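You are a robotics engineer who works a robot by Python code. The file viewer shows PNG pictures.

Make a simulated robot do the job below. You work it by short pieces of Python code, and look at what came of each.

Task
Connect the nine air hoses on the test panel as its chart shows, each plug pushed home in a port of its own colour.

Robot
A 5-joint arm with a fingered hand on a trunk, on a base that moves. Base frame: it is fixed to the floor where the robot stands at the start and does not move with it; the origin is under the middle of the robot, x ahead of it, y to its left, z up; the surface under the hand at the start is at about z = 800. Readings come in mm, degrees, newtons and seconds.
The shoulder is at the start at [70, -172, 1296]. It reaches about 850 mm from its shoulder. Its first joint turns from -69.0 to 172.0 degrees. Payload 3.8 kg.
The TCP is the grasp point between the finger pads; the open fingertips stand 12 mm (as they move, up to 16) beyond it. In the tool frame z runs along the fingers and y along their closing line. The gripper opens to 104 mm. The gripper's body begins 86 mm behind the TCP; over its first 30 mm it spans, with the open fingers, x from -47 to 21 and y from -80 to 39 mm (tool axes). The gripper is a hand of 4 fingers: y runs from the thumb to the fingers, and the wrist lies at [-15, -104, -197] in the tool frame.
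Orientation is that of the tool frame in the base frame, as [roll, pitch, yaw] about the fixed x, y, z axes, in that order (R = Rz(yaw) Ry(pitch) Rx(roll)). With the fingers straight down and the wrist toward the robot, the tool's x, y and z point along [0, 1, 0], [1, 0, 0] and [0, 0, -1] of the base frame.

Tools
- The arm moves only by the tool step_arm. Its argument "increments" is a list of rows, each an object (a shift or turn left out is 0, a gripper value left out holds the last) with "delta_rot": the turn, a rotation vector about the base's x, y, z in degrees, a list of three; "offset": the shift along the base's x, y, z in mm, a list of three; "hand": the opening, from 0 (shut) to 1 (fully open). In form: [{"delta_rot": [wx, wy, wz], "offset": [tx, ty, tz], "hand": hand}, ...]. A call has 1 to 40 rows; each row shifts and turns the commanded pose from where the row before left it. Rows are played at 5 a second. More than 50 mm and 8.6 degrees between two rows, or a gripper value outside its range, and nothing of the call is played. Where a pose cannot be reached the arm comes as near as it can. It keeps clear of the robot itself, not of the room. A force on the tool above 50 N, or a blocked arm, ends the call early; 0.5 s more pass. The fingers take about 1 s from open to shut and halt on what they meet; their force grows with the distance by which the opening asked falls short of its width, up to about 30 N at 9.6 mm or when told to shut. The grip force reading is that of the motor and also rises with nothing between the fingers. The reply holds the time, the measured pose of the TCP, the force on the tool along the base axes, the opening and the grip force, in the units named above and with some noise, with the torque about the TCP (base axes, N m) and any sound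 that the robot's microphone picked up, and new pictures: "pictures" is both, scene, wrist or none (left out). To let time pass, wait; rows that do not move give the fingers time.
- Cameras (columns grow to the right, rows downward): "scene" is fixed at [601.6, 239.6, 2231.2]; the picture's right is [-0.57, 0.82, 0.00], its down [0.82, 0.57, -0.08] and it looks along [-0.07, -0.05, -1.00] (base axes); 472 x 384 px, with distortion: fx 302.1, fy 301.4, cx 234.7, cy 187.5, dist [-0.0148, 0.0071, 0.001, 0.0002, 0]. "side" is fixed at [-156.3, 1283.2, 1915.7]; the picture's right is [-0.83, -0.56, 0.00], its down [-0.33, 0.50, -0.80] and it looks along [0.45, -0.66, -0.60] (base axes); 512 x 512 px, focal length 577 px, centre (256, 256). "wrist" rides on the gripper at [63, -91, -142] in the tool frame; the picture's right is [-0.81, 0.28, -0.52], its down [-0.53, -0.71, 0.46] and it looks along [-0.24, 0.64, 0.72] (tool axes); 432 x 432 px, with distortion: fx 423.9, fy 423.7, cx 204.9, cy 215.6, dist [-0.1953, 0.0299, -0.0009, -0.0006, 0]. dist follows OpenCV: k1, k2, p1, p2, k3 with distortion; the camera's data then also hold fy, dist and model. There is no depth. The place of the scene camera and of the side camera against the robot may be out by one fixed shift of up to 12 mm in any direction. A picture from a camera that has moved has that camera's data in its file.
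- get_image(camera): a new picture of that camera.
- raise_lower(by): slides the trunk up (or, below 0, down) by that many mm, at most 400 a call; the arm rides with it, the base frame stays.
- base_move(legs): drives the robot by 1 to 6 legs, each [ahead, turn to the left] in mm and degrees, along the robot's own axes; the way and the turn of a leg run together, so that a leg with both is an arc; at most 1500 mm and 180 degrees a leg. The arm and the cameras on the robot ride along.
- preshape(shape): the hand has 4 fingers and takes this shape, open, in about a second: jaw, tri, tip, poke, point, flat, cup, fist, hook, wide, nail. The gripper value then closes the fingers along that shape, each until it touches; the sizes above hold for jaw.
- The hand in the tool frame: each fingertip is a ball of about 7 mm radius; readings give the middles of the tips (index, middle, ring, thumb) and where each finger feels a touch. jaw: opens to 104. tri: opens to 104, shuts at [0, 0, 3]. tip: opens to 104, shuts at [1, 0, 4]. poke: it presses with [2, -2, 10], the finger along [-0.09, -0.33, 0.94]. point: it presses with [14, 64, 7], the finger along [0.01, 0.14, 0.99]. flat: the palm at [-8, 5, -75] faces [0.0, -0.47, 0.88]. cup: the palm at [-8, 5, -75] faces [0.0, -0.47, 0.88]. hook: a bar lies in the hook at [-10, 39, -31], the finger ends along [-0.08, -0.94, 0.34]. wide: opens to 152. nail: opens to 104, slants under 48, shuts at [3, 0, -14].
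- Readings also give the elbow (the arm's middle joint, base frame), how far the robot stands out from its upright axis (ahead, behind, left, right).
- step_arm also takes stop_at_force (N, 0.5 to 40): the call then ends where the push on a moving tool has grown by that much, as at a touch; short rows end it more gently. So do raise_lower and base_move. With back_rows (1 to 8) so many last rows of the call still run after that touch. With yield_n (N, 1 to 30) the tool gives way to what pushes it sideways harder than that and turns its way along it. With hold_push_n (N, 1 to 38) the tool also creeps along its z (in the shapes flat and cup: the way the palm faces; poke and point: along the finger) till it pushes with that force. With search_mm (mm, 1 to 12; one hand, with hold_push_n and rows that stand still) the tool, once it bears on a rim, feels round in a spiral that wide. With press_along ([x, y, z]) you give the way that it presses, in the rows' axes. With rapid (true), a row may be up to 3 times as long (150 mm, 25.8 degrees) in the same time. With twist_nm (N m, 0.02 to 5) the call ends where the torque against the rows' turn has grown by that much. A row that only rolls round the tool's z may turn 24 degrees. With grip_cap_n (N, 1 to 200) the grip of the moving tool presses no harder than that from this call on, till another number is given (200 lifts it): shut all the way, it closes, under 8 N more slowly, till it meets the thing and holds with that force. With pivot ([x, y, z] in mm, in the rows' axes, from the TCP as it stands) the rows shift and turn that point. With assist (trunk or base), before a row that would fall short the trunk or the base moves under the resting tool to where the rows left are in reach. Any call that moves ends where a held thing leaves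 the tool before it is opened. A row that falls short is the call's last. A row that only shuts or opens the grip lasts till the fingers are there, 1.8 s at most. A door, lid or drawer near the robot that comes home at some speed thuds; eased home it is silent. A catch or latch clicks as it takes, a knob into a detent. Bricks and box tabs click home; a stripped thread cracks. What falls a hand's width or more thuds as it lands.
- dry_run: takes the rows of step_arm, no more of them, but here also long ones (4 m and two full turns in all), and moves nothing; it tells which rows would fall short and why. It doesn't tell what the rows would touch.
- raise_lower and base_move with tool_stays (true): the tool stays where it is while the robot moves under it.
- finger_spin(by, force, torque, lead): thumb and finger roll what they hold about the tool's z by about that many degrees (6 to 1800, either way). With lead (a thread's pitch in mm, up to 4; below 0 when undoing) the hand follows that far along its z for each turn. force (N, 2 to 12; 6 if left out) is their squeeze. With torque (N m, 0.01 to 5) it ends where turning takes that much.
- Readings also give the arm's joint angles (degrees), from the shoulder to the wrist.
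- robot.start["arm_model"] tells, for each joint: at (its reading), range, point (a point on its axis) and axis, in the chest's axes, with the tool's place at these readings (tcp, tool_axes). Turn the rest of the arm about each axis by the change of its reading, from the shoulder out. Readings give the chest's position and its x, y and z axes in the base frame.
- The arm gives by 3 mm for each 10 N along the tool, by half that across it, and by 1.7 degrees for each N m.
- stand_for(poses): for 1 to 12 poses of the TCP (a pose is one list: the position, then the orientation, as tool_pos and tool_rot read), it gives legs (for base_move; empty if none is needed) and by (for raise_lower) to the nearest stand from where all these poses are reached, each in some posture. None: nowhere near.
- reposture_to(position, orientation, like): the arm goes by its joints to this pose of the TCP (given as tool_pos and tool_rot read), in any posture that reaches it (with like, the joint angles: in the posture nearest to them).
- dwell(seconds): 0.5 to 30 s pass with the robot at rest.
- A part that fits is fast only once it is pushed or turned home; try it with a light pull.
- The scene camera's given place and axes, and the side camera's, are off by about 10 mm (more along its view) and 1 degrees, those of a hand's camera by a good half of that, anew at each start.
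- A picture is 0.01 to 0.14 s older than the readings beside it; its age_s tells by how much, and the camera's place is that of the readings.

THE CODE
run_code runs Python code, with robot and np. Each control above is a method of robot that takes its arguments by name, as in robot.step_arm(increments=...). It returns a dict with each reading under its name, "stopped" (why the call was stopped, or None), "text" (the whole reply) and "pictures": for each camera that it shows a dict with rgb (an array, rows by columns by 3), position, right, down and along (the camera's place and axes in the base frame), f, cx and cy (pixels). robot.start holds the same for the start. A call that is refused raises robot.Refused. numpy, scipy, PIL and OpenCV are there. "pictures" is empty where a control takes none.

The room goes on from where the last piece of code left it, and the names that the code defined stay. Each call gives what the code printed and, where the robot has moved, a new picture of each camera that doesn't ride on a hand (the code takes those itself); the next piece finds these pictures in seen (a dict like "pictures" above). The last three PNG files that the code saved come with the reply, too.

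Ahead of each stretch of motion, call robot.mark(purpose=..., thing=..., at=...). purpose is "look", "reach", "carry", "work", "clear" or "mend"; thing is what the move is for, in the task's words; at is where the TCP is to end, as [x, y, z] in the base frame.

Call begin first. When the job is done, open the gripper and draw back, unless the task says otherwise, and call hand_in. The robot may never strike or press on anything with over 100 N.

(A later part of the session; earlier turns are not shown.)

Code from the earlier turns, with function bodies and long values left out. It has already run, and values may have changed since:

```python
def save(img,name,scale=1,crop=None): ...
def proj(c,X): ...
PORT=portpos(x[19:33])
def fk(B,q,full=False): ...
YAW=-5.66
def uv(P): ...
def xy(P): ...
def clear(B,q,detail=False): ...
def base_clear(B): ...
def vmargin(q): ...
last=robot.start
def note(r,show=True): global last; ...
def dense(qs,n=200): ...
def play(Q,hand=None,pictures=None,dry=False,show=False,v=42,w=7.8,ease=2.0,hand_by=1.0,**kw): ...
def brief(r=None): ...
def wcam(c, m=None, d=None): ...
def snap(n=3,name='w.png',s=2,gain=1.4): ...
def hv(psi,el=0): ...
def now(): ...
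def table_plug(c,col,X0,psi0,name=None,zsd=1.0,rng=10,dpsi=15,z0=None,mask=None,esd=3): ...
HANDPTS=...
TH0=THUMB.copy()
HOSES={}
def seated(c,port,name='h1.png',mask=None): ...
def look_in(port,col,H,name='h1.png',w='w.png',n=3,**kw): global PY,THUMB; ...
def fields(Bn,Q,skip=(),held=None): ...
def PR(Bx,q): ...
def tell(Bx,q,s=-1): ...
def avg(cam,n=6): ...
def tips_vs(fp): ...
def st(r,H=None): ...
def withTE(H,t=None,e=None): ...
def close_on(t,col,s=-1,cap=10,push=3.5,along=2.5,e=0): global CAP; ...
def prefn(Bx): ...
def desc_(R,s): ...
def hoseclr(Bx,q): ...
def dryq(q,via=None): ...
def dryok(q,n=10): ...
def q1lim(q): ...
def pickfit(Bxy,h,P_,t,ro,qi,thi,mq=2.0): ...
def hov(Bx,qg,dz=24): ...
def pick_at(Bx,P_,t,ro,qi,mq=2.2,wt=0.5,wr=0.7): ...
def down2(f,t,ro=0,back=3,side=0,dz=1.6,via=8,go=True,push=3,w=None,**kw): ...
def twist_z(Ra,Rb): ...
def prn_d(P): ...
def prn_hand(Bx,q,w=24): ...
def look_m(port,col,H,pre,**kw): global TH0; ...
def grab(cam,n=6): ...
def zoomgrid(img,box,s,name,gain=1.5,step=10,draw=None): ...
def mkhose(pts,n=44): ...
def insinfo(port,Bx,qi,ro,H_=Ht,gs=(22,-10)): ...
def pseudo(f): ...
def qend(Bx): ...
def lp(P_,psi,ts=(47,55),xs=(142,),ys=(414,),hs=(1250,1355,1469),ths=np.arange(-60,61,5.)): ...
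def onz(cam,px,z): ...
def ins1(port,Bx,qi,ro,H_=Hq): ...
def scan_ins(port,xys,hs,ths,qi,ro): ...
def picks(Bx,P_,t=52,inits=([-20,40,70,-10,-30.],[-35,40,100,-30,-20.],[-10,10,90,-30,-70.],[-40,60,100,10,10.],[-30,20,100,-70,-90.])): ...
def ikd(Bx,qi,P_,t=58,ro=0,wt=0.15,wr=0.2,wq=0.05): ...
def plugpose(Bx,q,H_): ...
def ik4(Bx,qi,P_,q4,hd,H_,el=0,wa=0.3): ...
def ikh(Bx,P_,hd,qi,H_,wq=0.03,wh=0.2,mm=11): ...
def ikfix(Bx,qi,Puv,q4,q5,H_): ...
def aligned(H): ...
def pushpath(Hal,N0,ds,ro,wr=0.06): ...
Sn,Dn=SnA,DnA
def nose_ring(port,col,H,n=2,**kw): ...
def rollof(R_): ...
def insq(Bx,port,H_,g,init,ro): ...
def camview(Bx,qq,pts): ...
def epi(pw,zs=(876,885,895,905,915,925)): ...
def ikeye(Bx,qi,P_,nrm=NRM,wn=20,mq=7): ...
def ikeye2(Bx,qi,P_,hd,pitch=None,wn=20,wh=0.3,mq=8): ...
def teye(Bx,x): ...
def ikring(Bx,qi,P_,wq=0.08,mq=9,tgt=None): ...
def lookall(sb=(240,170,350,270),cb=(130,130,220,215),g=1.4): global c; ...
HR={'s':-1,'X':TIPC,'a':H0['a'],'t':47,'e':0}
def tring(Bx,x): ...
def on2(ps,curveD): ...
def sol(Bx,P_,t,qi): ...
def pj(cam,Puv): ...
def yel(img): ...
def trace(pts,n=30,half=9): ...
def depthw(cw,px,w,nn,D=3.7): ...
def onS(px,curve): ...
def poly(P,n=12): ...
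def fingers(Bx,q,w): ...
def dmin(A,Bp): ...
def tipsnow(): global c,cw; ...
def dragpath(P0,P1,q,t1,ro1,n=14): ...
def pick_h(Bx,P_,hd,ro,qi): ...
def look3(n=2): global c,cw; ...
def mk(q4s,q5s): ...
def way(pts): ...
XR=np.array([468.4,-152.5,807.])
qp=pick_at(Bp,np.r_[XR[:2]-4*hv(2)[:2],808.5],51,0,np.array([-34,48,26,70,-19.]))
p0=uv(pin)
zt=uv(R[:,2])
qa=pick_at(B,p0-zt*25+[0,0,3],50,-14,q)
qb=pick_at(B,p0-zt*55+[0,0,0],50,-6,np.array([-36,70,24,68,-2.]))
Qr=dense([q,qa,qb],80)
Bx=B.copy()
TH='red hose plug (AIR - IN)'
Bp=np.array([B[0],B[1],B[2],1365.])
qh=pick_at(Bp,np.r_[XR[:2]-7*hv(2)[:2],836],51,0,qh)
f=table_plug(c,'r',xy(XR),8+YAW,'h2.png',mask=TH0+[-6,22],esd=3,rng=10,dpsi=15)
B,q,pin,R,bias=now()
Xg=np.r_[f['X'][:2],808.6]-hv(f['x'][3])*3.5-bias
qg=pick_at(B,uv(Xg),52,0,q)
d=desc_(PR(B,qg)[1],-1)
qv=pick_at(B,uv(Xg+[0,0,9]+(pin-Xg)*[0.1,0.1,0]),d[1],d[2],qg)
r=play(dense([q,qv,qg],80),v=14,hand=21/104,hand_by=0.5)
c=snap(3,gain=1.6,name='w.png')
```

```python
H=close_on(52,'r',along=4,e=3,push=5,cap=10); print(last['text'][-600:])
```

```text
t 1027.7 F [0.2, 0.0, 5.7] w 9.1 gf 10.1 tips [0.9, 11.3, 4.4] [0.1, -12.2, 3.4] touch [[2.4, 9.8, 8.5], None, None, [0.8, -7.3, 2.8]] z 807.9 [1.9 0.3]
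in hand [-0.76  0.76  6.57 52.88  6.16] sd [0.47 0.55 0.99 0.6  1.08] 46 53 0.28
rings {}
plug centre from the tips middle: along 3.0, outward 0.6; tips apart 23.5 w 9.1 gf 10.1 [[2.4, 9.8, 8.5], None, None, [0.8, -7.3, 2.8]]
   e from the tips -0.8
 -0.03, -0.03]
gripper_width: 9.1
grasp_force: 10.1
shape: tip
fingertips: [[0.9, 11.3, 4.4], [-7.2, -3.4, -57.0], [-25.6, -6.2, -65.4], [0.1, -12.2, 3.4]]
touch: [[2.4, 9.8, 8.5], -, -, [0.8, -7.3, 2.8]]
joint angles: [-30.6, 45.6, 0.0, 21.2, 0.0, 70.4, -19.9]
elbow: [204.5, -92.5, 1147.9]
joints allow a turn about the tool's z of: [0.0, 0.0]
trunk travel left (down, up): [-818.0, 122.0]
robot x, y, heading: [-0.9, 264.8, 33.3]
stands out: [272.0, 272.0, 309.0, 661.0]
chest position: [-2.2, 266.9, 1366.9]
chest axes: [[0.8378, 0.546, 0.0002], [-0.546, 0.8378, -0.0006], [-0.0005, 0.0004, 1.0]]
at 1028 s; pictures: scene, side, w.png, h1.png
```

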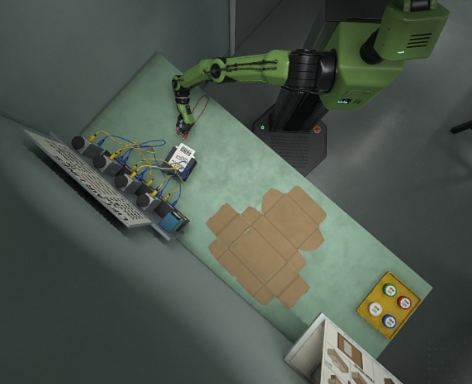

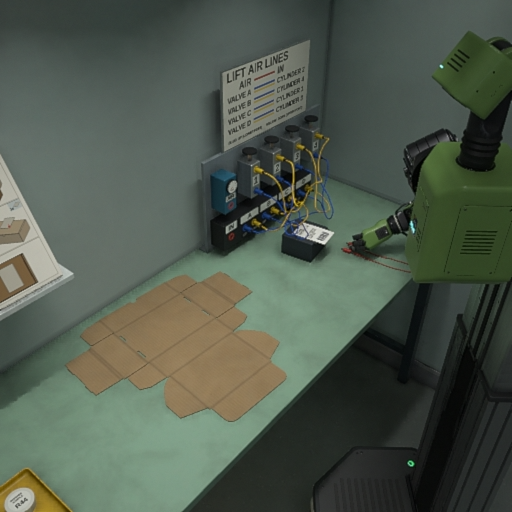

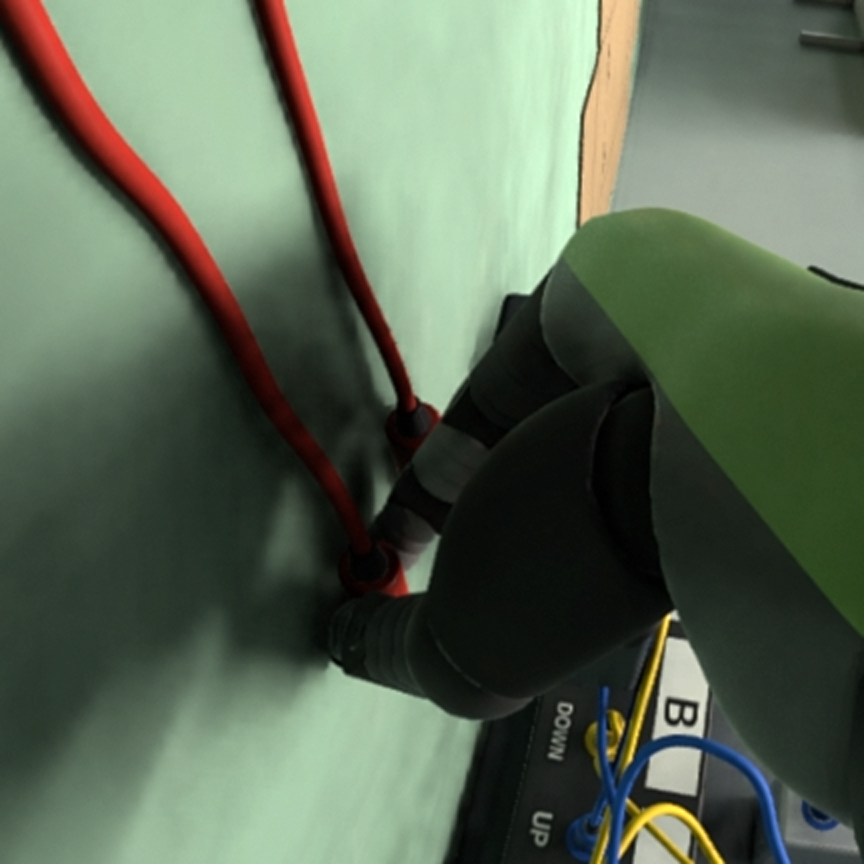

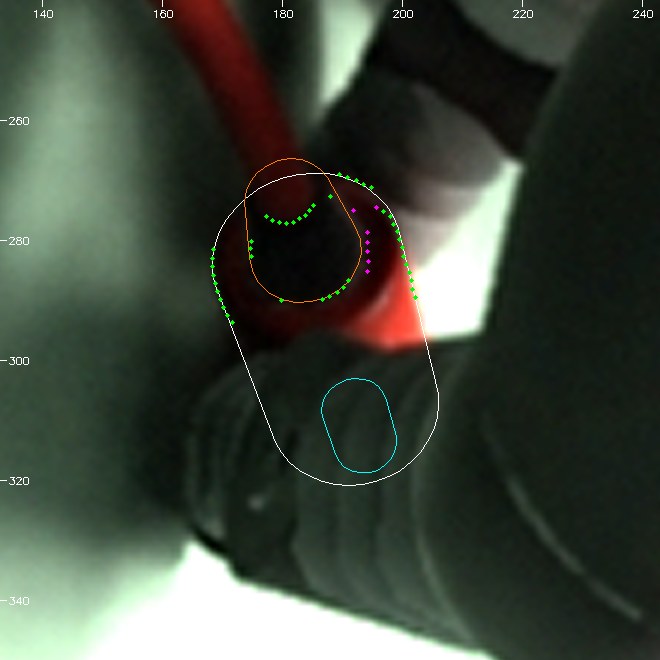

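```python
B,q,pin,R,bias=now(); P0=uv(pin); bu=uv(bias)-uv(np.zeros(3)); print(P0,bu)
pts=[P0+[-0.5,2,4.5],(460,-125,812.5),(456,-90,812.5),(454,-55,812.5),(454,-25,812.5)]
qs=[q]
for P_ in pts: qs.append(pick_at(B,np.array(P_,float),52,0,qs[-1])); print(tell(B,qs[-1]),'vm %.0f'%vmargin(qs[-1][None])[0])
for th in np.linspace(B[2],52,8):
    Bx=B.copy(); Bx[2]=th; p_,R_=fk(Bx,qs[-1])[:2]; nose=uv(p_+R_@(H['X']+22.3*H['a']))
    print('%.0f'%th,tell(Bx,qs[-1]),prn_hand(Bx,qs[-1],10),'nose',nose.round(0),prn_d(nose)[0].round(0),'bc %.0f'%base_clear(Bx[None])[0])
```

```text
[ 461.53 -151.44  807.86] [ 1.09  0.64 -0.01]
[ 461. -149.  812.] q [-32.  46.  23.  71. -20.] hd/t/roll [-7.7 52.   0. ] {'table_hand': 18, 'label_hand': 44} [4, 98, 85] vm 21
[ 460. -125.  812.] q [-36.  47.  31.  68. -22.] hd/t/roll [-3.1 52.   0. ] {'table_hand': 18, 'label_hand': 35} [4, 98, 85] vm 29
[456. -90. 812.] q [-40.  48.  42.  63. -24.] hd/t/roll [ 2.1 52.   0. ] {'table_hand': 18, 'label_hand': 39} [4, 98, 85] vm 26
[454. -55. 812.] q [-43.  49.  51.  58. -26.] hd/t/roll [ 5.5 52.   0. ] {'table_hand': 18, 'label_hand': 42} [4, 98, 85] vm 23
[454. -25. 812.] q [-45.  49.  58.  52. -27.] hd/t/roll [ 7.3 52.  -0. ] {'table_hand': 18, 'label_hand': 43} [4, 98, 85] vm 21
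33 [454. -25. 812.] q [-45.  49.  58.  52. -27.] hd/t/roll [ 7.3 52.  -0. ] {'table_hand': 18, 'label_hand': 43} [4, 98, 85] [(59, 19), (43, 15), (65, 15)] nose [478. -16. 811.] [43.] bc 207
36 [467.  -2. 812.] q [-45.  49.  58.  52. -27.] hd/t/roll [10. 52. -0.] {'table_hand': 18, 'printer_hand': 56, 'label_hand': 32} [4, 98, 84] [(42, 19), (34, 14), (52, 14)] nose [491.   8. 811.] [27.] bc 201
38 [479.  22. 812.] q [-45.  49.  58.  52. -27.] hd/t/roll [12.7 52.  -0. ] {'table_hand': 18, 'printer_hand': 42, 'label_hand': 27} [4, 91, 73] [(27, 19), (27, 10), (44, 14)] nose [502.  33. 811.] [22.] bc 195
41 [490.  46. 812.] q [-45.  49.  58.  52. -27.] hd/t/roll [15.4 52.  -0. ] {'table_hand': 18, 'printer_hand': 30, 'label_hand': 19} [4, 73, 68] [(21, 19), (19, 9), (33, 10)] nose [513.  58. 811.] [41.] bc 189
44 [500.  71. 812.] q [-45.  49.  58.  52. -27.] hd/t/roll [18.1 52.  -0. ] {'table_hand': 18, 'printer_hand': 18, 'label_hand': 12, 'label_arm': 57} [4, 59, 59] [(24, 10), (16, 9), (28, 9)] nose [522.  84. 811.] [65.] bc 183
47 [508.  96. 812.] q [-45.  49.  58.  52. -27.] hd/t/roll [20.8 52.  -0. ] {'table_hand': 18, 'printer_hand': 20, 'label_hand': 22, 'label_arm': 45} [4, 47, 51] [(27, 9), (21, 8), (25, 9)] nose [530. 110. 811.] [90.] bc 177
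49 [516. 121. 812.] q [-45.  49.  58.  52. -27.] hd/t/roll [23.5 52.  -0. ] {'table_hand': 18, 'printer_hand': 20, 'printer_arm': 54, 'label_hand': 20, 'label_arm': 36} [4, 38, 50] [(32, 9), (21, 8), (30, 8)] nose [536. 136. 811.] [115.] bc 172
52 [522. 147. 812.] q [-45.  49.  58.  52. -27.] hd/t/roll [26.2 52.  -0. ] {'table_hand': 18, 'printer_hand': 26, 'printer_arm': 44, 'label_hand': 29, 'label_arm': 28} [4, 30, 43] [(33, 8), (29, 6), (30, 8)] nose [542. 163. 811.] [141.] bc 167
at 1028 s; pictures: none, as the robot has not moved
```

```python
pts=[P0+[-0.5,2,4.5],(459,-125,812.5),(455,-90,812.5),(452,-50,812.5),(450,-14,812.5)]
qs=[q]
for P_ in pts: qs.append(pick_at(B,np.array(P_,float),52,0,qs[-1]))
Q=dense(qs,160); print([round(uv(PR(B,qq)[0])[2],1) for qq in Q[::12]])
robot.mark(purpose='carry',thing=TH,at=[round(float(x)) for x in PORT['IN']-hv(YAW)*52])
r=play(Q,v=16,grip_cap_n=14); st(r,H)
H=look_in(None,'r',H,sx=3,st=6,se=6,dts=(0,),rng=3.0,n=2)
Dn['rgb']=avg('side',2)['rgb']
zoomgrid(Dn['rgb'],(280,225,420,320),7,'sd.png',gain=1.6,step=10)
```

```text
[np.float64(807.9), np.float64(812.5), np.float64(813.4), np.float64(812.9), np.float64(812.5), np.float64(812.5), np.float64(812.5), np.float64(812.5), np.float64(812.5), np.float64(812.5), np.float64(812.5), np.float64(812.5), np.float64(812.4), np.float64(812.5)]
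t 1030.5 F [-0.4, 0.2, 1.2] w 7.2 gf 14.4 tips [0.9, 9.9, 4.1] [0.5, -11.5, 2.9] touch [[0.7, 7.0, 3.9], None, None, [1.3, -6.8, 4.1]] z 811.1 [0.5 0.7]
in hand [-0.82 -0.11  8.24 51.56  0.89] sd [0.59 0.55 1.1  0.86 1.63] 29 29 0.28
rings {'AIR': ([0.9, 0.4], 12.06, 48)}
plug centre from the tips middle: along 4.7, outward 1.8; tips apart 21.4 w 7.2 gf 14.4 [[0.7, 7.0, 3.9], None, None, [1.3, -6.8, 4.1]]
   e from the tips -1.9
at 1031 s; pictures: scene, side, w.png, h1.png, sd.png
```

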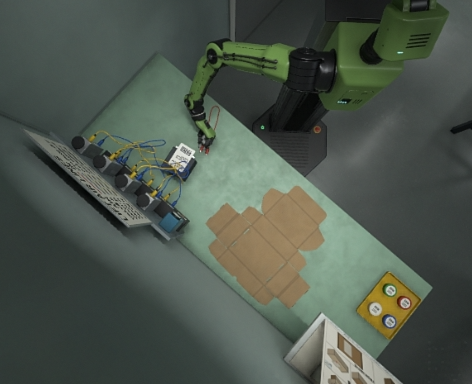

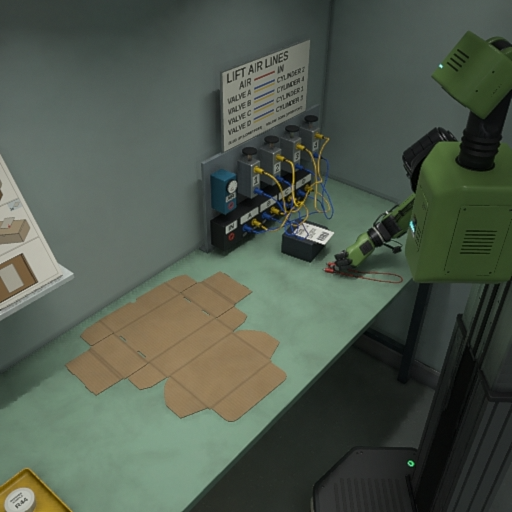

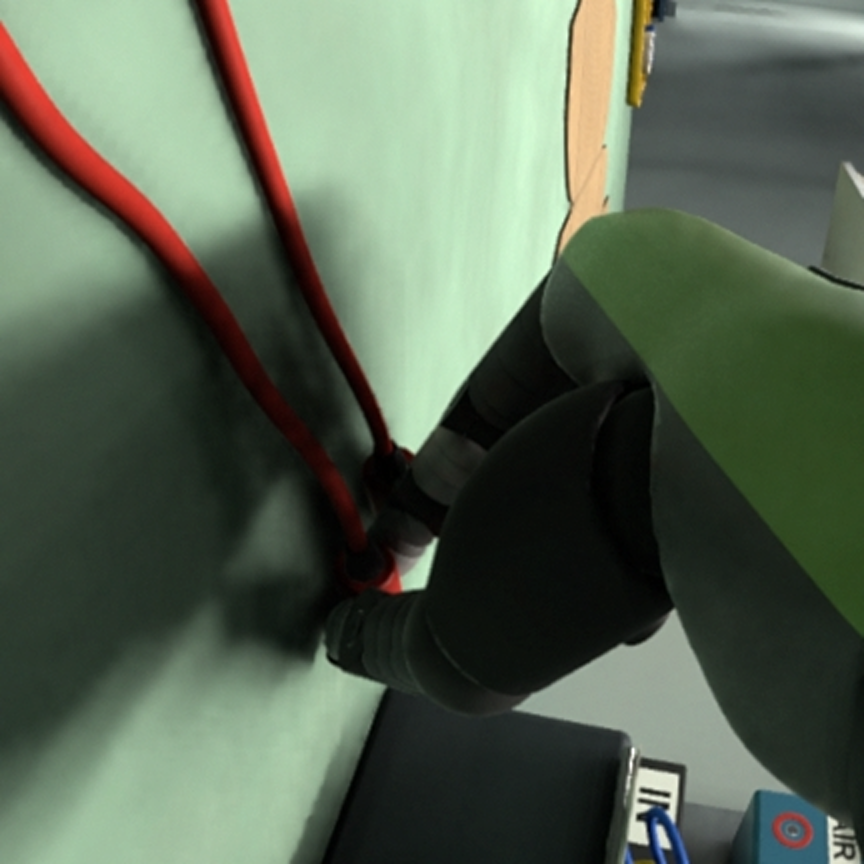

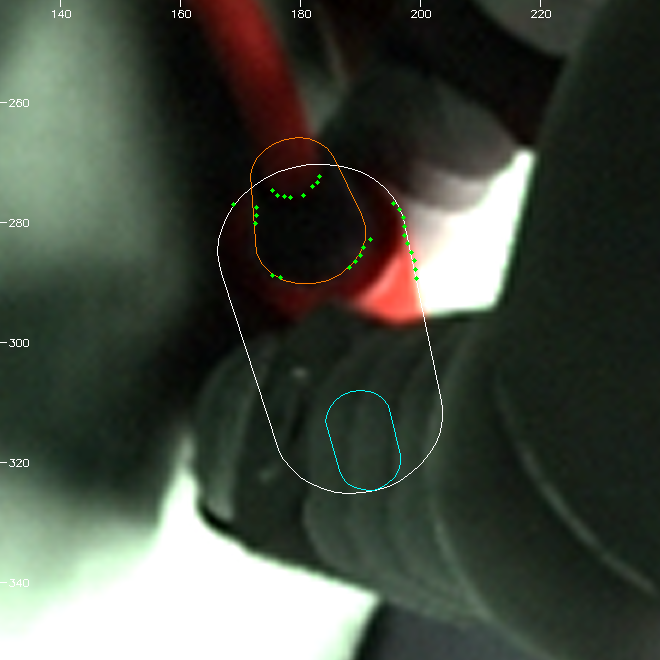

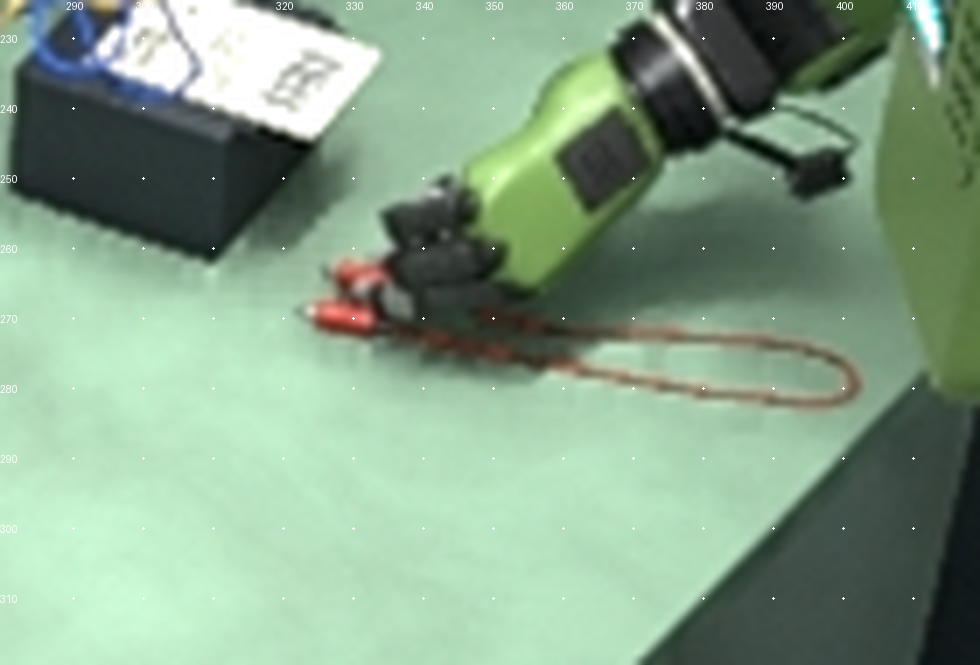

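```python
r=note(robot.base_move(legs=[[0,round(52-float(now()[0][2]),2)]]),False); print(r['stopped']); st(r,H)
B,q,pin,R,bias=now(); print(B,tell(B,q))
H=look_in(None,'r',H,sx=3,st=6,se=6,dts=(0,),rng=3.0,n=3)
Dn['rgb']=avg('side',3)['rgb']; Sn['rgb']=avg('scene',3)['rgb']
zoomgrid(Dn['rgb'],(215,200,375,320),6,'sd.png',gain=1.6,step=10)
zoomgrid(Sn['rgb'],(150,130,260,240),8,'sc.png',gain=1.5,step=10)
```

```text
None
t 1032.2 F [0.1, -0.3, 0.4] w 7.8 gf 14.0 tips [1.3, 11.0, 4.2] [0.5, -12.5, 3.6] touch [[1.3, 8.0, 4.4], None, None, [1.8, -7.2, 3.1]] z 811.0 [ 0.4 -0. ]
[  -1.7   266.8    51.87 1366.1 ] [514. 155. 811.] q [-45.  49.  61.  51. -27.] hd/t/roll [26.8 52.1  0.2] {'table_hand': 17, 'printer_hand': 32, 'printer_arm': 47, 'label_hand': 36, 'label_arm': 29} [3, 31, 51]
in hand [-1.16  0.06  8.09 51.26 -0.  ] sd [0.99 0.56 1.33 2.14 2.31] 26 31 0.34
rings {}
plug centre from the tips middle: along 4.6, outward 1.0; tips apart 23.5 w 7.8 gf 14.0 [[1.3, 8.0, 4.4], None, None, [1.8, -7.2, 3.1]]
   e from the tips 0.1
at 1032 s; pictures: scene, side, h1.png, sd.png, sc.png
```

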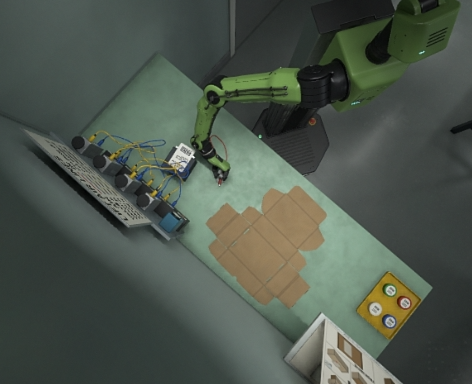

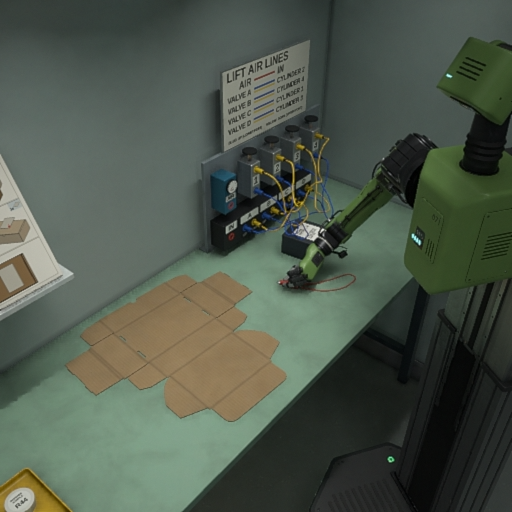

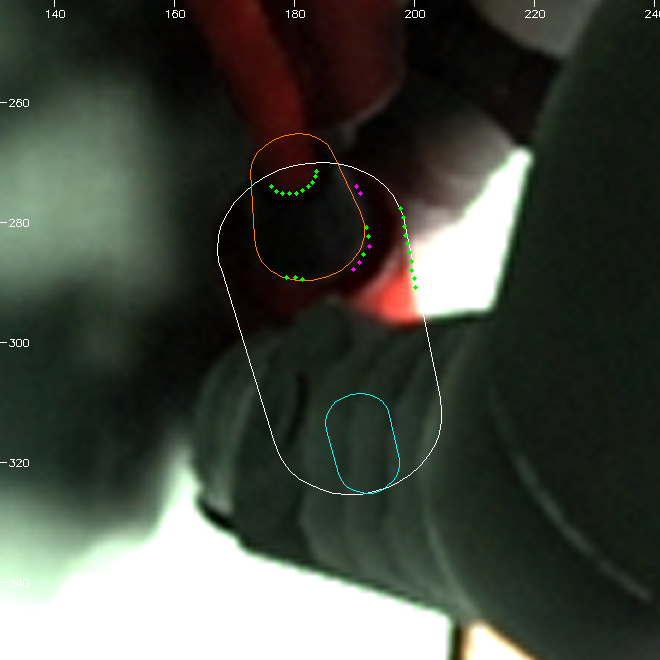

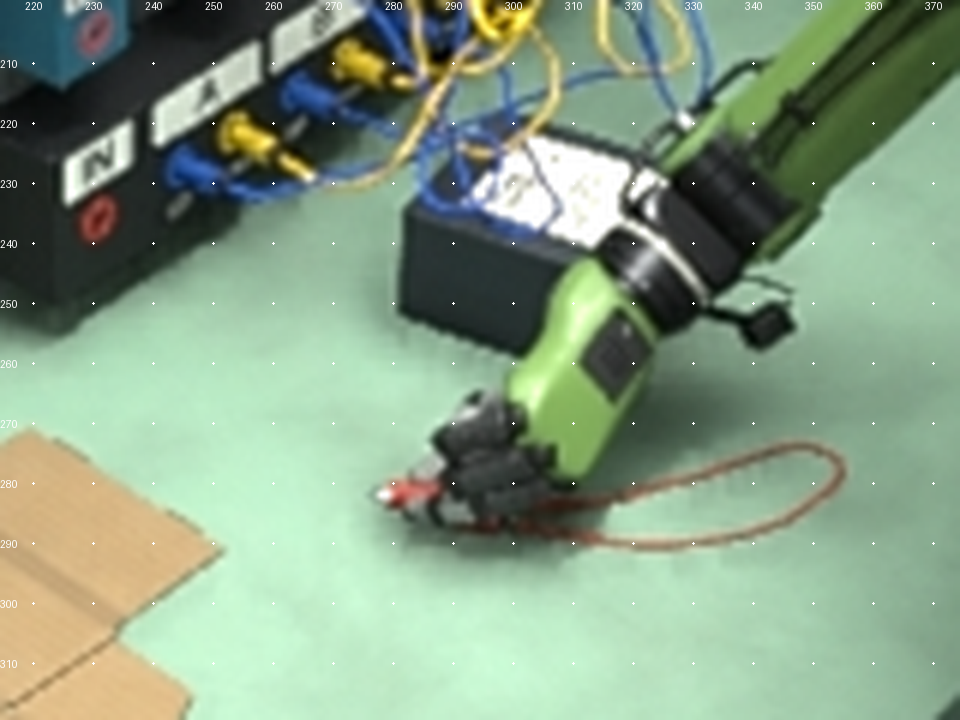

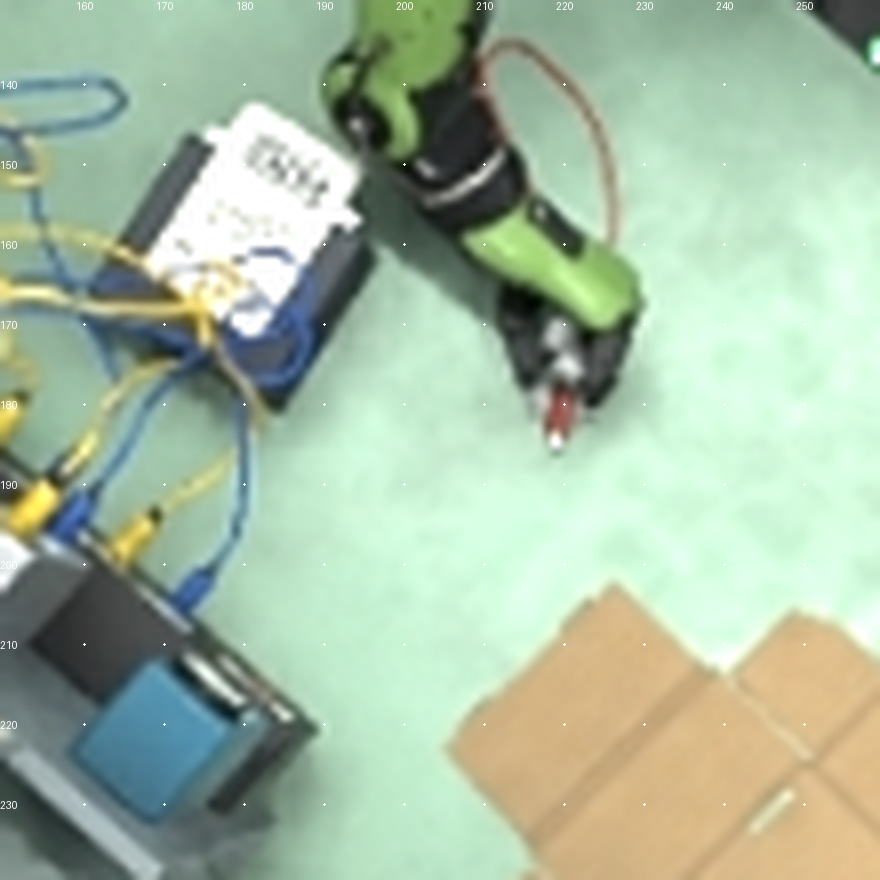

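```python
c=snap(4,gain=2.4,name='w.png'); cw=wcam(c)
print('apex',onz(Sn,(213.5,135),802).round(0),onz(Dn,(353,275),802).round(0))
for px in [(224,147),(226,157)]: print('tail',onz(Sn,px,802).round(0))
print('cardboard',[onz(Sn,px,803).round(0) for px in [(226,202.3),(205.3,222.8),(239.5,213.5),(217,235)]])
zoomgrid(cw['rgb'],(120,170,260,310),7,'z.png',gain=4,step=10)
```

```text
apex [370. -15. 802.] [378. -19. 802.]
tail [380.  61. 802.]
tail [410. 100. 802.]
cardboard [array([572., 242., 803.]), array([707., 233., 803.]), array([570., 324., 803.]), array([714., 311., 803.])]
at 1032 s; pictures: w.png, z.png
```

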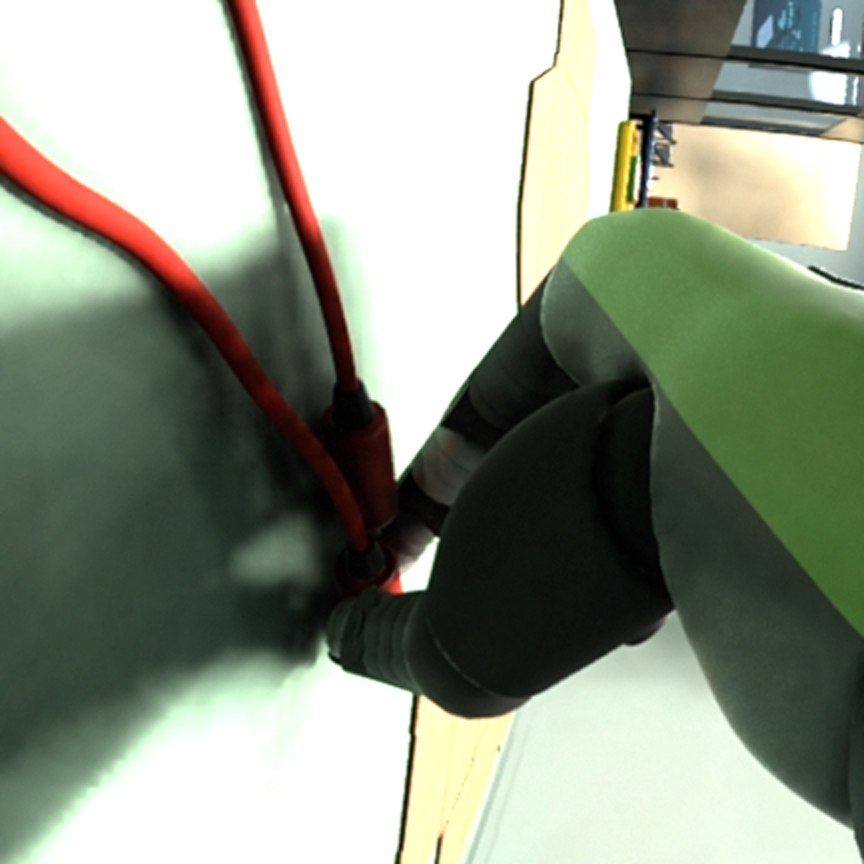

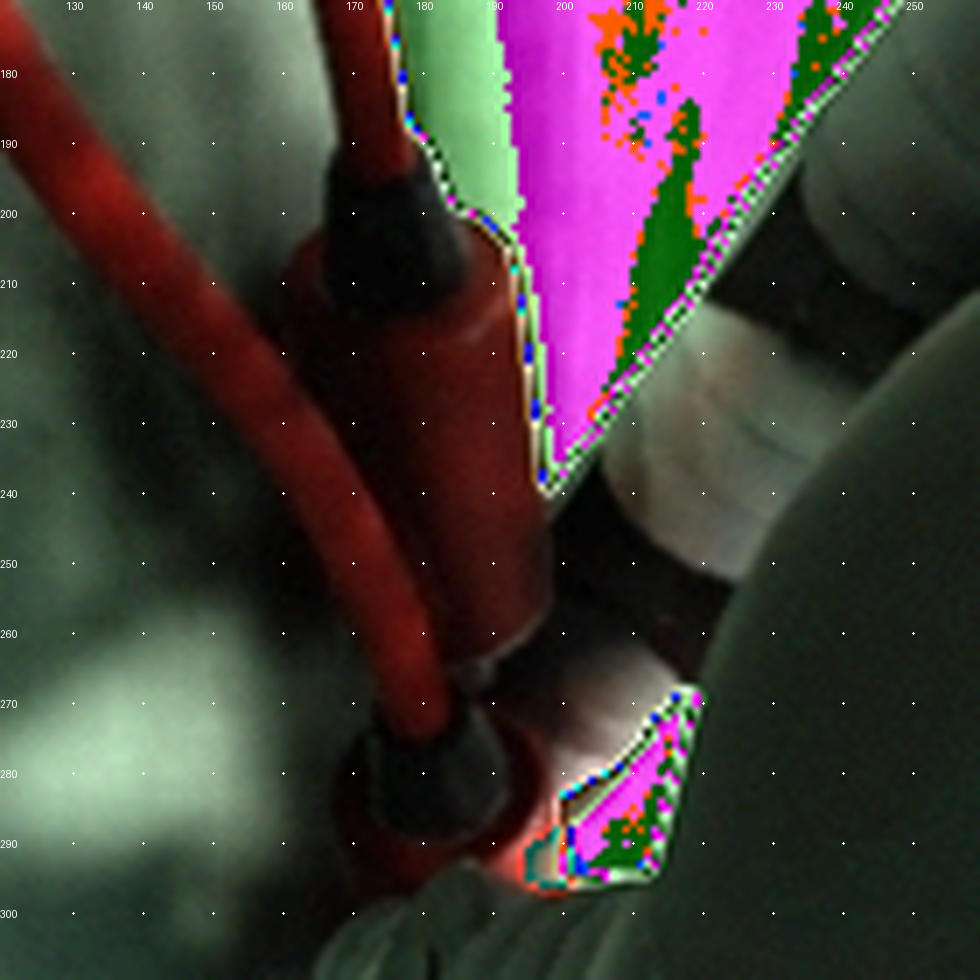

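```python
Dn['rgb']=avg('side',6)['rgb']; Sn['rgb']=avg('scene',6)['rgb']
zoomgrid(Dn['rgb'],(240,150,335,245),10,'sd.png',gain=1.6,step=5)
zoomgrid(Sn['rgb'],(125,140,200,210),13,'sc.png',gain=1.5,step=5)
B,q,pin,R,bias=now()
H=withTE(dict(H),51.4,0); H['X']=np.array([-1.0,0.0,8.1])
for init in ([-40,65,77,-10,-5.],[-10,50,20,65,5.]):
    qi=np.array(init)
    for g in (40,26,13,0,-12):
        o=insq(B,'IN',H,g,qi,0 if init[3]>0 else -30); qi=o[0]; p_,R_=fk(B,qi)[:2]
        print(g,qi.round(0),np.round(o[1:],1),'vm %.0f'%vmargin(qi[None])[0],'cam',uv(p_+R_@np.array([63,-91,-142.])).round(0),'wrist',uv(p_+R_@np.array([-15,-104,-197.])).round(0),clear(B,qi,True),hoseclr(B,qi))
```

```text
40 [-44.  68.  83. -19.  -5.] [  0.  -33.1   0. ] vm 22 cam [524.  88. 956.] wrist [ 530.  129. 1043.] {} {}
26 [-42.  67.  79. -13.  -4.] [  0.  -29.8   0. ] vm 24 cam [538.  83. 953.] wrist [ 544.  119. 1042.] {'manifold_hand': 57} {}
13 [-40.  66.  74.  -7.  -4.] [  0. -26.   0.] vm 26 cam [551.  78. 949.] wrist [ 557.  108. 1040.] {'manifold_hand': 43} {}
0 [-37.  65.  69.   1.  -3.] [  0.  -21.3   0. ] vm 29 cam [564.  71. 944.] wrist [ 570.   94. 1037.] {'manifold_hand': 30, 'printer_hand': 59, 'air_hand': 57} {}
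-12 [-33.  63.  62.  10.  -3.] [  0.  -15.3   0. ] vm 33 cam [576.  64. 936.] wrist [ 582.   77. 1031.] {'manifold_hand': 18, 'printer_hand': 48, 'air_hand': 48} {}
40 [-6. 48.  6. 78.  4.] [ 2.4 28.   0. ] vm 4 cam [528.  32. 867.] wrist [537. -23. 945.] {'table_hand': 48, 'printer_hand': -19, 'printer_arm': 17, 'label_hand': 23, 'label_arm': 19} {'b3': (-26, 8, [587.0, 32.0, 925.0])}
26 [-4. 48.  6. 75.  4.] [ 0.1 26.8  0. ] vm 4 cam [538.  39. 868.] wrist [544. -15. 947.] {'table_hand': 48, 'manifold_hand': 55, 'printer_hand': -12, 'printer_arm': 19, 'label_hand': 32, 'label_arm': 23} {'b3': (-27, 8, [591.0, 32.0, 928.0]), 'y2': (10, 8, [620.0, 4.0, 930.0])}
13 [-6. 49. 11. 69.  3.] [ 0.  23.7  0. ] vm 9 cam [551.  40. 873.] wrist [557. -11. 956.] {'table_hand': 54, 'manifold_hand': 42, 'printer_hand': -12, 'printer_arm': 27, 'label_hand': 39, 'label_arm': 36, 'air_hand': 56} {'b3': (-23, 8, [600.0, 30.0, 935.0]), 'y2': (6, 8, [624.0, 6.0, 939.0])}
0 [-10.  51.  18.  62.   3.] [ 0.  19.4  0. ] vm 16 cam [564.  40. 881.] wrist [570.  -4. 966.] {'manifold_hand': 29, 'printer_hand': -10, 'printer_arm': 38, 'label_hand': 48, 'label_arm': 52, 'air_hand': 46} {'b3': (-15, 8, [613.0, 26.0, 944.0]), 'y2': (6, 8, [627.0, 7.0, 947.0])}
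-12 [-14.  53.  26.  53.   2.] [ 0.  13.8  0. ] vm 24 cam [576.  42. 891.] wrist [582.   6. 980.] {'manifold_hand': 17, 'printer_hand': -2, 'printer_arm': 52, 'label_hand': 59, 'air_hand': 39} {'b3': (-5, 8, [623.0, 25.0, 951.0]), 'y2': (11, 8, [631.0, 8.0, 960.0])}
at 1032 s; pictures: sd.png, sc.png
```

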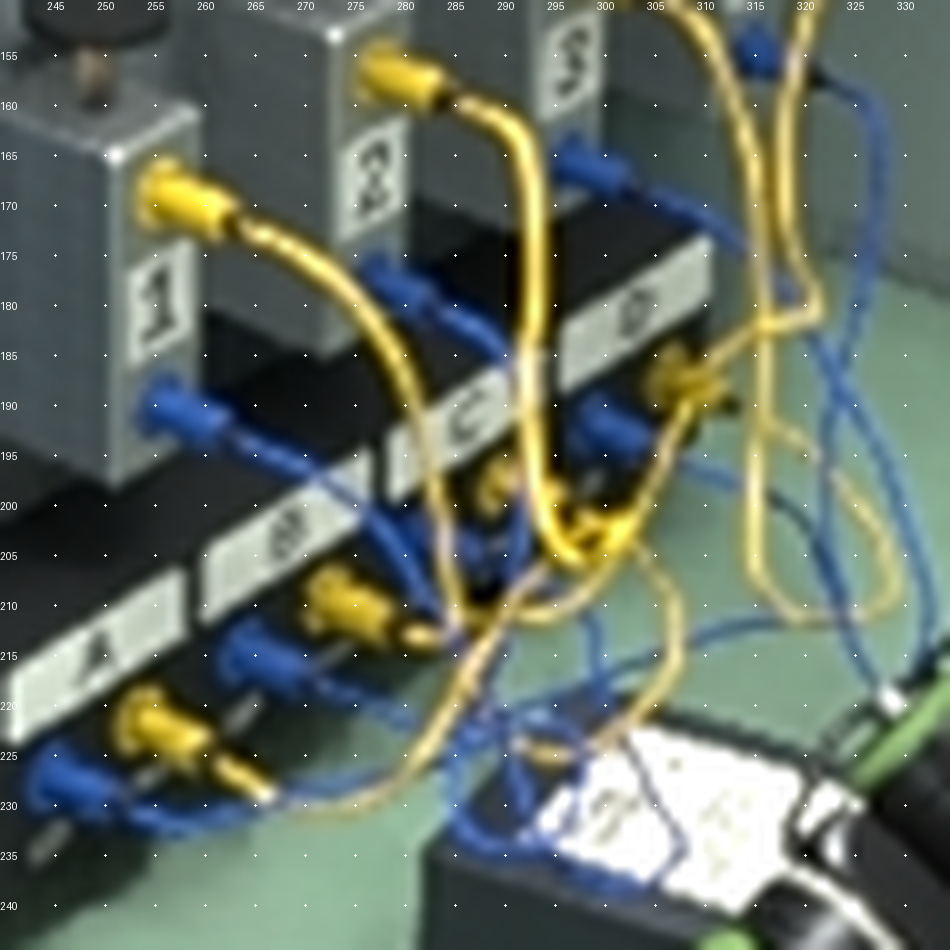

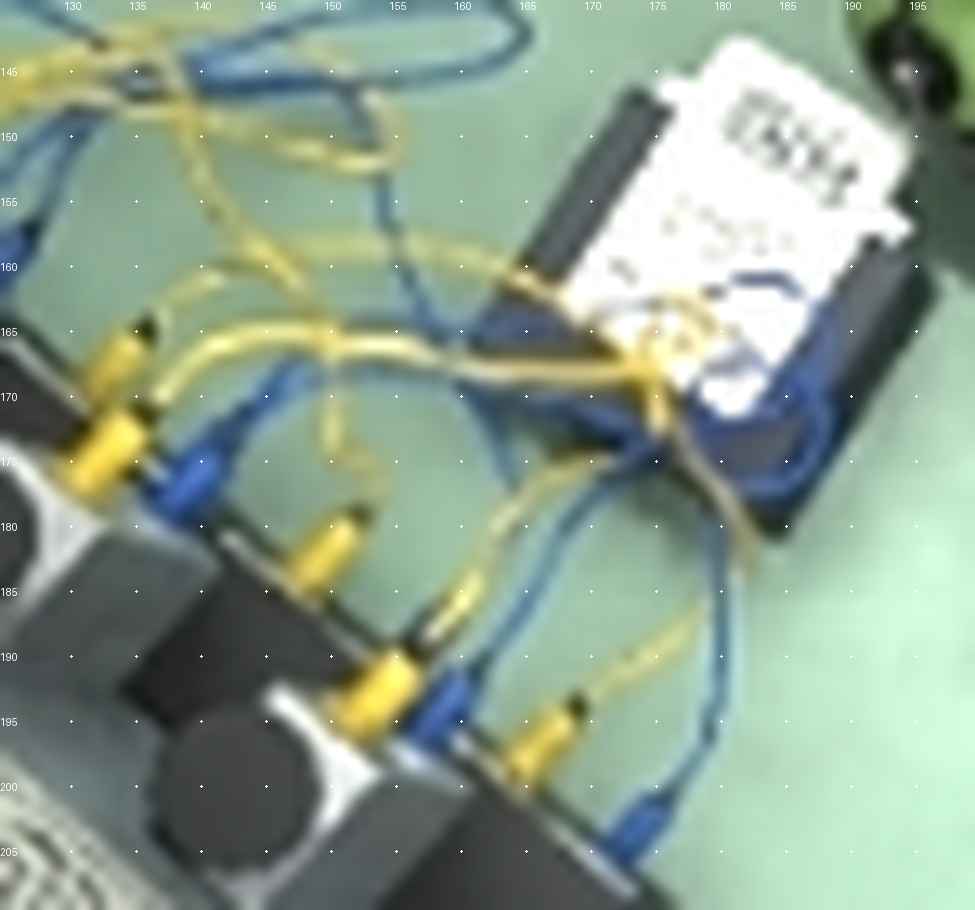

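```python
cD=np.array([(261,226),(266,229),(272,231),(277,229.5),(281,226),(284,221),(287,215.5),(291,210),(295,205),(299,201.5),(302,203)],float)
cD2=np.array([(301,204),(297,205.5),(294,201),(292.5,193),(292.3,185),(293,175),(293,166),(290,161.5),(284,159.5)],float)
def on2z(ps,cd,z0=830,z1=1080):
    best=None
    for z in np.arange(z0,z1,1.):
        P_=onz(Sn,ps,z); pd=proj(Dn,xy(P_)); ds=[]
        for a_,b_ in zip(cd[:-1],cd[1:]):
            t_=np.clip((pd-a_)@(b_-a_)/((b_-a_)@(b_-a_)),0,1); ds.append(np.linalg.norm(pd-a_-t_*(b_-a_)))
        if best is None or min(ds)<best[0]: best=(round(min(ds),2),P_.round(0),pd.round(1))
    return best
A_=[on2z(p_,cD) for p_ in [(173,190.5),(178,187),(181.5,183),(181,179),(178,175),(176,170),(176,164)]]
C_=[on2z(p_,cD2,900) for p_ in [(178,166),(172,168),(162,168),(150,165.7),(142,165.7),(137,170)]]
for a_ in A_+C_: print(a_)
```

```text
(np.float64(0.05), array([689.,  30., 865.]), array([265.7, 228.9]))
(np.float64(0.07), array([662.,  38., 874.]), array([270.7, 230.7]))
(np.float64(0.08), array([638.,  41., 890.]), array([276.3, 229.6]))
(np.float64(0.02), array([626.,  31., 907.]), array([281.5, 225.2]))
(np.float64(0.05), array([620.,  14., 932.]), array([286.2, 217. ]))
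(np.float64(0.03), array([609.,   0., 961.]), array([292.2, 208.6]))
(np.float64(0.03), array([590., -10., 989.]), array([299.5, 201.7]))
(np.float64(0.05), array([591.,  -0., 980.]), array([297.3, 205.3]))
(np.float64(0.0), array([613., -12., 985.]), array([293.8, 200. ]))
(np.float64(0.0), array([ 640.,  -39., 1000.]), array([292.4, 189.8]))
(np.float64(0.0), array([ 662.,  -68., 1046.]), array([293. , 171.3]))
(np.float64(0.0), array([ 685., -102., 1015.]), array([293. , 173.8]))
(np.float64(0.04), array([ 706.,  -90., 1062.]), array([286.2, 160.2]))
at 1032 s; pictures: none, as the robot has not moved
```

```python
HOSES['y5']=np.array([xy(p_) for p_ in poly([(717,28,870),(689,30,865),(662,38,874),(638,41,890),(626,31,907),(620,14,932),(609,0,961),(590,-10,989),(585,5,985),(591,0,980),(613,-12,985),(640,-39,1005),(662,-68,1046),(685,-86,1061),(717,-89,1063)],4)])
HOSES['b5']=np.array([xy(p_) for p_ in poly([(717,74,870),(695,72,868),(675,60,867),(630,35,880),(600,5,885)],4)])
qI=insq(B,'IN',H,26,np.array([-42,67,79,-13,-4.]),-30)[0]
def hc(Bx,qq):
    p,R=fk(Bx,qq)[:2]; S=p+HANDPTS[:,:3]@R.T; out={}
    for k in ('y5','b5','b3','y2'):
        d=np.linalg.norm(S[:,None]-HOSES[k][None],axis=2)-HANDPTS[:,3:4]-2.5; out[k]=int(d.min())
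    return out
qs=[q]
for P_,t,ro in [((545,160,812),51,-1),((580,163,812.5),50,-4),((612,163,814),49,-8),((645,155,835),50,-18),((672,146,860),51,-27)]:
    qs.append(pick_at(B,np.array(P_,float),t,ro,qs[-1]))
qs.append(qI)
for qq in qs: print(tell(B,qq),prn_hand(B,qq,10),hc(B,qq),'vm %.0f'%vmargin(qq[None])[0])
for g in (13,0,-12):
    qq=insq(B,'IN',H,g,qI,-30)[0]; print(g,hc(B,qq))
```

```text
[514. 155. 811.] q [-45.  49.  61.  51. -27.] hd/t/roll [26.8 52.1  0.2] {'table_hand': 17, 'printer_hand': 32, 'printer_arm': 47, 'label_hand': 36, 'label_arm': 29} [3, 31, 51] [(40, 8), (37, 6), (38, 8)] {'y5': 113, 'b5': 111, 'b3': 51, 'y2': 119} vm 21
[545. 160. 812.] q [-43.  50.  60.  47. -24.] hd/t/roll [23.4 51.  -1. ] {'table_hand': 18, 'printer_hand': 21, 'printer_arm': 38, 'label_hand': 17, 'label_arm': 27} [4, 29, 35] [(32, 8), (20, 6), (34, 8)] {'y5': 95, 'b5': 93, 'b3': 35, 'y2': 102} vm 23
[580. 163. 812.] q [-40.  52.  60.  40. -20.] hd/t/roll [18.8 50.  -4. ] {'table_hand': 17, 'printer_hand': 16, 'printer_arm': 36, 'label_hand': 11, 'label_arm': 35} [3, 37, 26] [(19, 6), (17, 6), (14, 6)] {'y5': 81, 'b5': 79, 'b3': 26, 'y2': 88} vm 26
[612. 163. 814.] q [-39.  54.  62.  31. -17.] hd/t/roll [13.5 49.  -8. ] {'table_hand': 17, 'printer_hand': -2, 'printer_arm': 43, 'label_hand': 23, 'label_arm': 52} [-2, 45, 27] [(7, 6), (28, 6), (12, 6)] {'y5': 71, 'b5': 75, 'b3': 27, 'y2': 82} vm 27
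[645. 155. 835.] q [-41.  60.  66.  21. -19.] hd/t/roll [ 14.6  50.  -18. ] {'table_hand': 33, 'printer_hand': 11, 'label_hand': 33} [11, 77, 0] [(16, 6), (32, 6), (20, 6)] {'y5': 62, 'b5': 58, 'b3': 0, 'y2': 67} vm 25
[672. 146. 860.] q [-44.  66.  68.  17. -22.] hd/t/roll [ 19.1  51.  -27. ] {'table_hand': 53, 'printer_hand': 44} [44, 107, 6] [(46, 6), (59, 6), (56, 6)] {'y5': 33, 'b5': 48, 'b3': 6, 'y2': 42} vm 22
[691. 141. 872.] q [-42.  67.  79. -13.  -4.] hd/t/roll [ -5.6  51.4 -29.8] {'manifold_hand': 57} [43, 136, 42] [(81, 6), (100, 6), (88, 6)] {'y5': 73, 'b5': 63, 'b3': 48, 'y2': 93} vm 24
13 {'y5': 65, 'b5': 56, 'b3': 37, 'y2': 80}
0 {'y5': 57, 'b5': 50, 'b3': 25, 'y2': 66}
-12 {'y5': 42, 'b5': 44, 'b3': 12, 'y2': 52}
at 1032 s; pictures: none, as the robot has not moved
```

```python
def mkway(L):
    qs=[q]
    for P_,a4,a5 in L: qs.append(ikfix(B,qs[-1],P_,a4,a5,HR))
    return qs+[qI]
L=[((545,164,813),42,-21),((580,171,815),30,-15),((615,174,817),17,-10),((648,166,834),5,-7),((675,150,859),-7,-5)]
qs=mkway(L)
for qq in qs: print(tell(B,qq),prn_hand(B,qq,10),hc(B,qq),'vm %.0f'%vmargin(qq[None])[0])
Q=dense(qs,240)
print([min(x[0] for x in prn_hand(B,qq,10)) for qq in Q[::12]]); print([min(hc(B,qq).values()) for qq in Q[::12]])
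print([round(float(np.min(v))) for v in fields(np.tile(B,(len(Q),1)),Q)[:3]])
def plowest(qq):
    p_,R_=fk(B,qq)[:2]; a=R_@H['a']; X=p_+R_@H['X']; return min((X+13.3*a)[2]-6.8,(X-13.3*a)[2]-6.8)-800
print([round(plowest(qq),1) for qq in Q[::12]])
```

```text
[514. 155. 811.] q [-45.  49.  61.  51. -27.] hd/t/roll [26.8 52.1  0.2] {'table_hand': 17, 'printer_hand': 32, 'printer_arm': 47, 'label_hand': 36, 'label_arm': 29} [3, 31, 51] [(40, 8), (37, 6), (38, 8)] {'y5': 113, 'b5': 111, 'b3': 51, 'y2': 119} vm 21
[546. 164. 814.] q [-45.  52.  64.  42. -21.] hd/t/roll [23.  48.2 -2.2] {'table_hand': 20, 'printer_hand': 30, 'printer_arm': 45, 'label_hand': 19, 'label_arm': 38} [5, 40, 40] [(41, 6), (23, 6), (34, 6)] {'y5': 93, 'b5': 96, 'b3': 40, 'y2': 105} vm 21
[581. 171. 815.] q [-44.  56.  68.  30. -15.] hd/t/roll [17.1 45.4 -6.5] {'table_hand': 21, 'printer_hand': 19, 'printer_arm': 53, 'label_hand': 27} [5, 55, 42] [(26, 6), (33, 6), (25, 6)] {'y5': 85, 'b5': 93, 'b3': 42, 'y2': 99} vm 22
[616. 174. 817.] q [-41.  57.  71.  17. -10.] hd/t/roll [  8.4  44.8 -10.7] {'table_hand': 21, 'printer_hand': 22, 'label_hand': 53} [6, 69, 43] [(35, 6), (58, 6), (41, 6)] {'y5': 88, 'b5': 92, 'b3': 43, 'y2': 101} vm 25
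[649. 166. 834.] q [-41.  61.  74.   5.  -7.] hd/t/roll [  3.   46.  -17.6] {'table_hand': 34, 'printer_hand': 39} [21, 97, 40] [(51, 6), (73, 6), (58, 6)] {'y5': 82, 'b5': 82, 'b3': 40, 'y2': 100} vm 25
[676. 150. 859.] q [-43.  66.  78.  -7.  -5.] hd/t/roll [ -1.2  48.7 -26.5] {'table_hand': 54} [43, 127, 45] [(72, 6), (90, 6), (78, 6)] {'y5': 78, 'b5': 68, 'b3': 45, 'y2': 96} vm 23
[691. 141. 872.] q [-42.  67.  79. -13.  -4.] hd/t/roll [ -5.6  51.4 -29.8] {'manifold_hand': 57} [43, 136, 42] [(81, 6), (100, 6), (88, 6)] {'y5': 73, 'b5': 63, 'b3': 48, 'y2': 93} vm 24
[37, 30, 25, 23, 23, 25, 25, 26, 27, 30, 34, 36, 40, 45, 51, 57, 62, 67, 72, 77]
[51, 46, 42, 40, 39, 39, 41, 43, 42, 42, 43, 42, 41, 40, 40, 41, 42, 43, 45, 47]
[3, 31, 39]
[np.float64(2.5), np.float64(3.4), np.float64(3.8), np.float64(4.0), np.float64(4.3), np.float64(4.8), np.float64(5.2), np.float64(5.1), np.float64(5.3), np.float64(6.0), np.float64(6.8), np.float64(7.9), np.float64(11.8), np.float64(17.7), np.float64(24.5), np.float64(31.1), np.float64(37.5), np.float64(43.7), np.float64(50.0), np.float64(56.8)]
at 1032 s; pictures: none, as the robot has not moved
```

```python
Ps=np.array([uv(PR(B,qq)[0]) for qq in Q]); i1=int(np.argmax(Ps[:,0]>615))
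r=play(Q[:i1+1],v=15,grip_cap_n=14); st(r,H)
H=look_in(None,'r',H,sx=3,st=6,se=6,dts=(0,),rng=3.0,n=3)
Dn['rgb']=avg('side',3)['rgb']; Sn['rgb']=avg('scene',3)['rgb']
save(np.clip(c['rgb']*1.6,0,255).astype(np.uint8),'h1.png',2) if False else None
zoomgrid(Dn['rgb'],(215,200,375,320),6,'sd.png',gain=1.6,step=10)
zoomgrid(Sn['rgb'],(150,130,260,240),8,'sc.png',gain=1.5,step=10)
c=snap(3,gain=1.7,name='w.png')
```

```text
t 1034.7 F [-0.1, 0.1, -0.5] w 8.9 gf 6.3 tips [1.3, 11.0, 4.2] [1.6, -13.0, 3.1] touch [[2.2, 7.4, 4.2], None, None, [3.7, -7.2, 4.0]] z 817.8 [1.5 1. ]
in hand [ 0.22  0.11  7.25 53.18  1.76] sd [0.41 0.52 0.9  0.68 0.84] 73 74 0.26
rings {}
plug centre from the tips middle: along 3.7, outward 1.2; tips apart 24.0 w 8.9 gf 6.3 [[2.2, 7.4, 4.2], None, None, [3.7, -7.2, 4.0]]
   e from the tips -2.5
at 1036 s; pictures: scene, side, sd.png, sc.png, w.png
```

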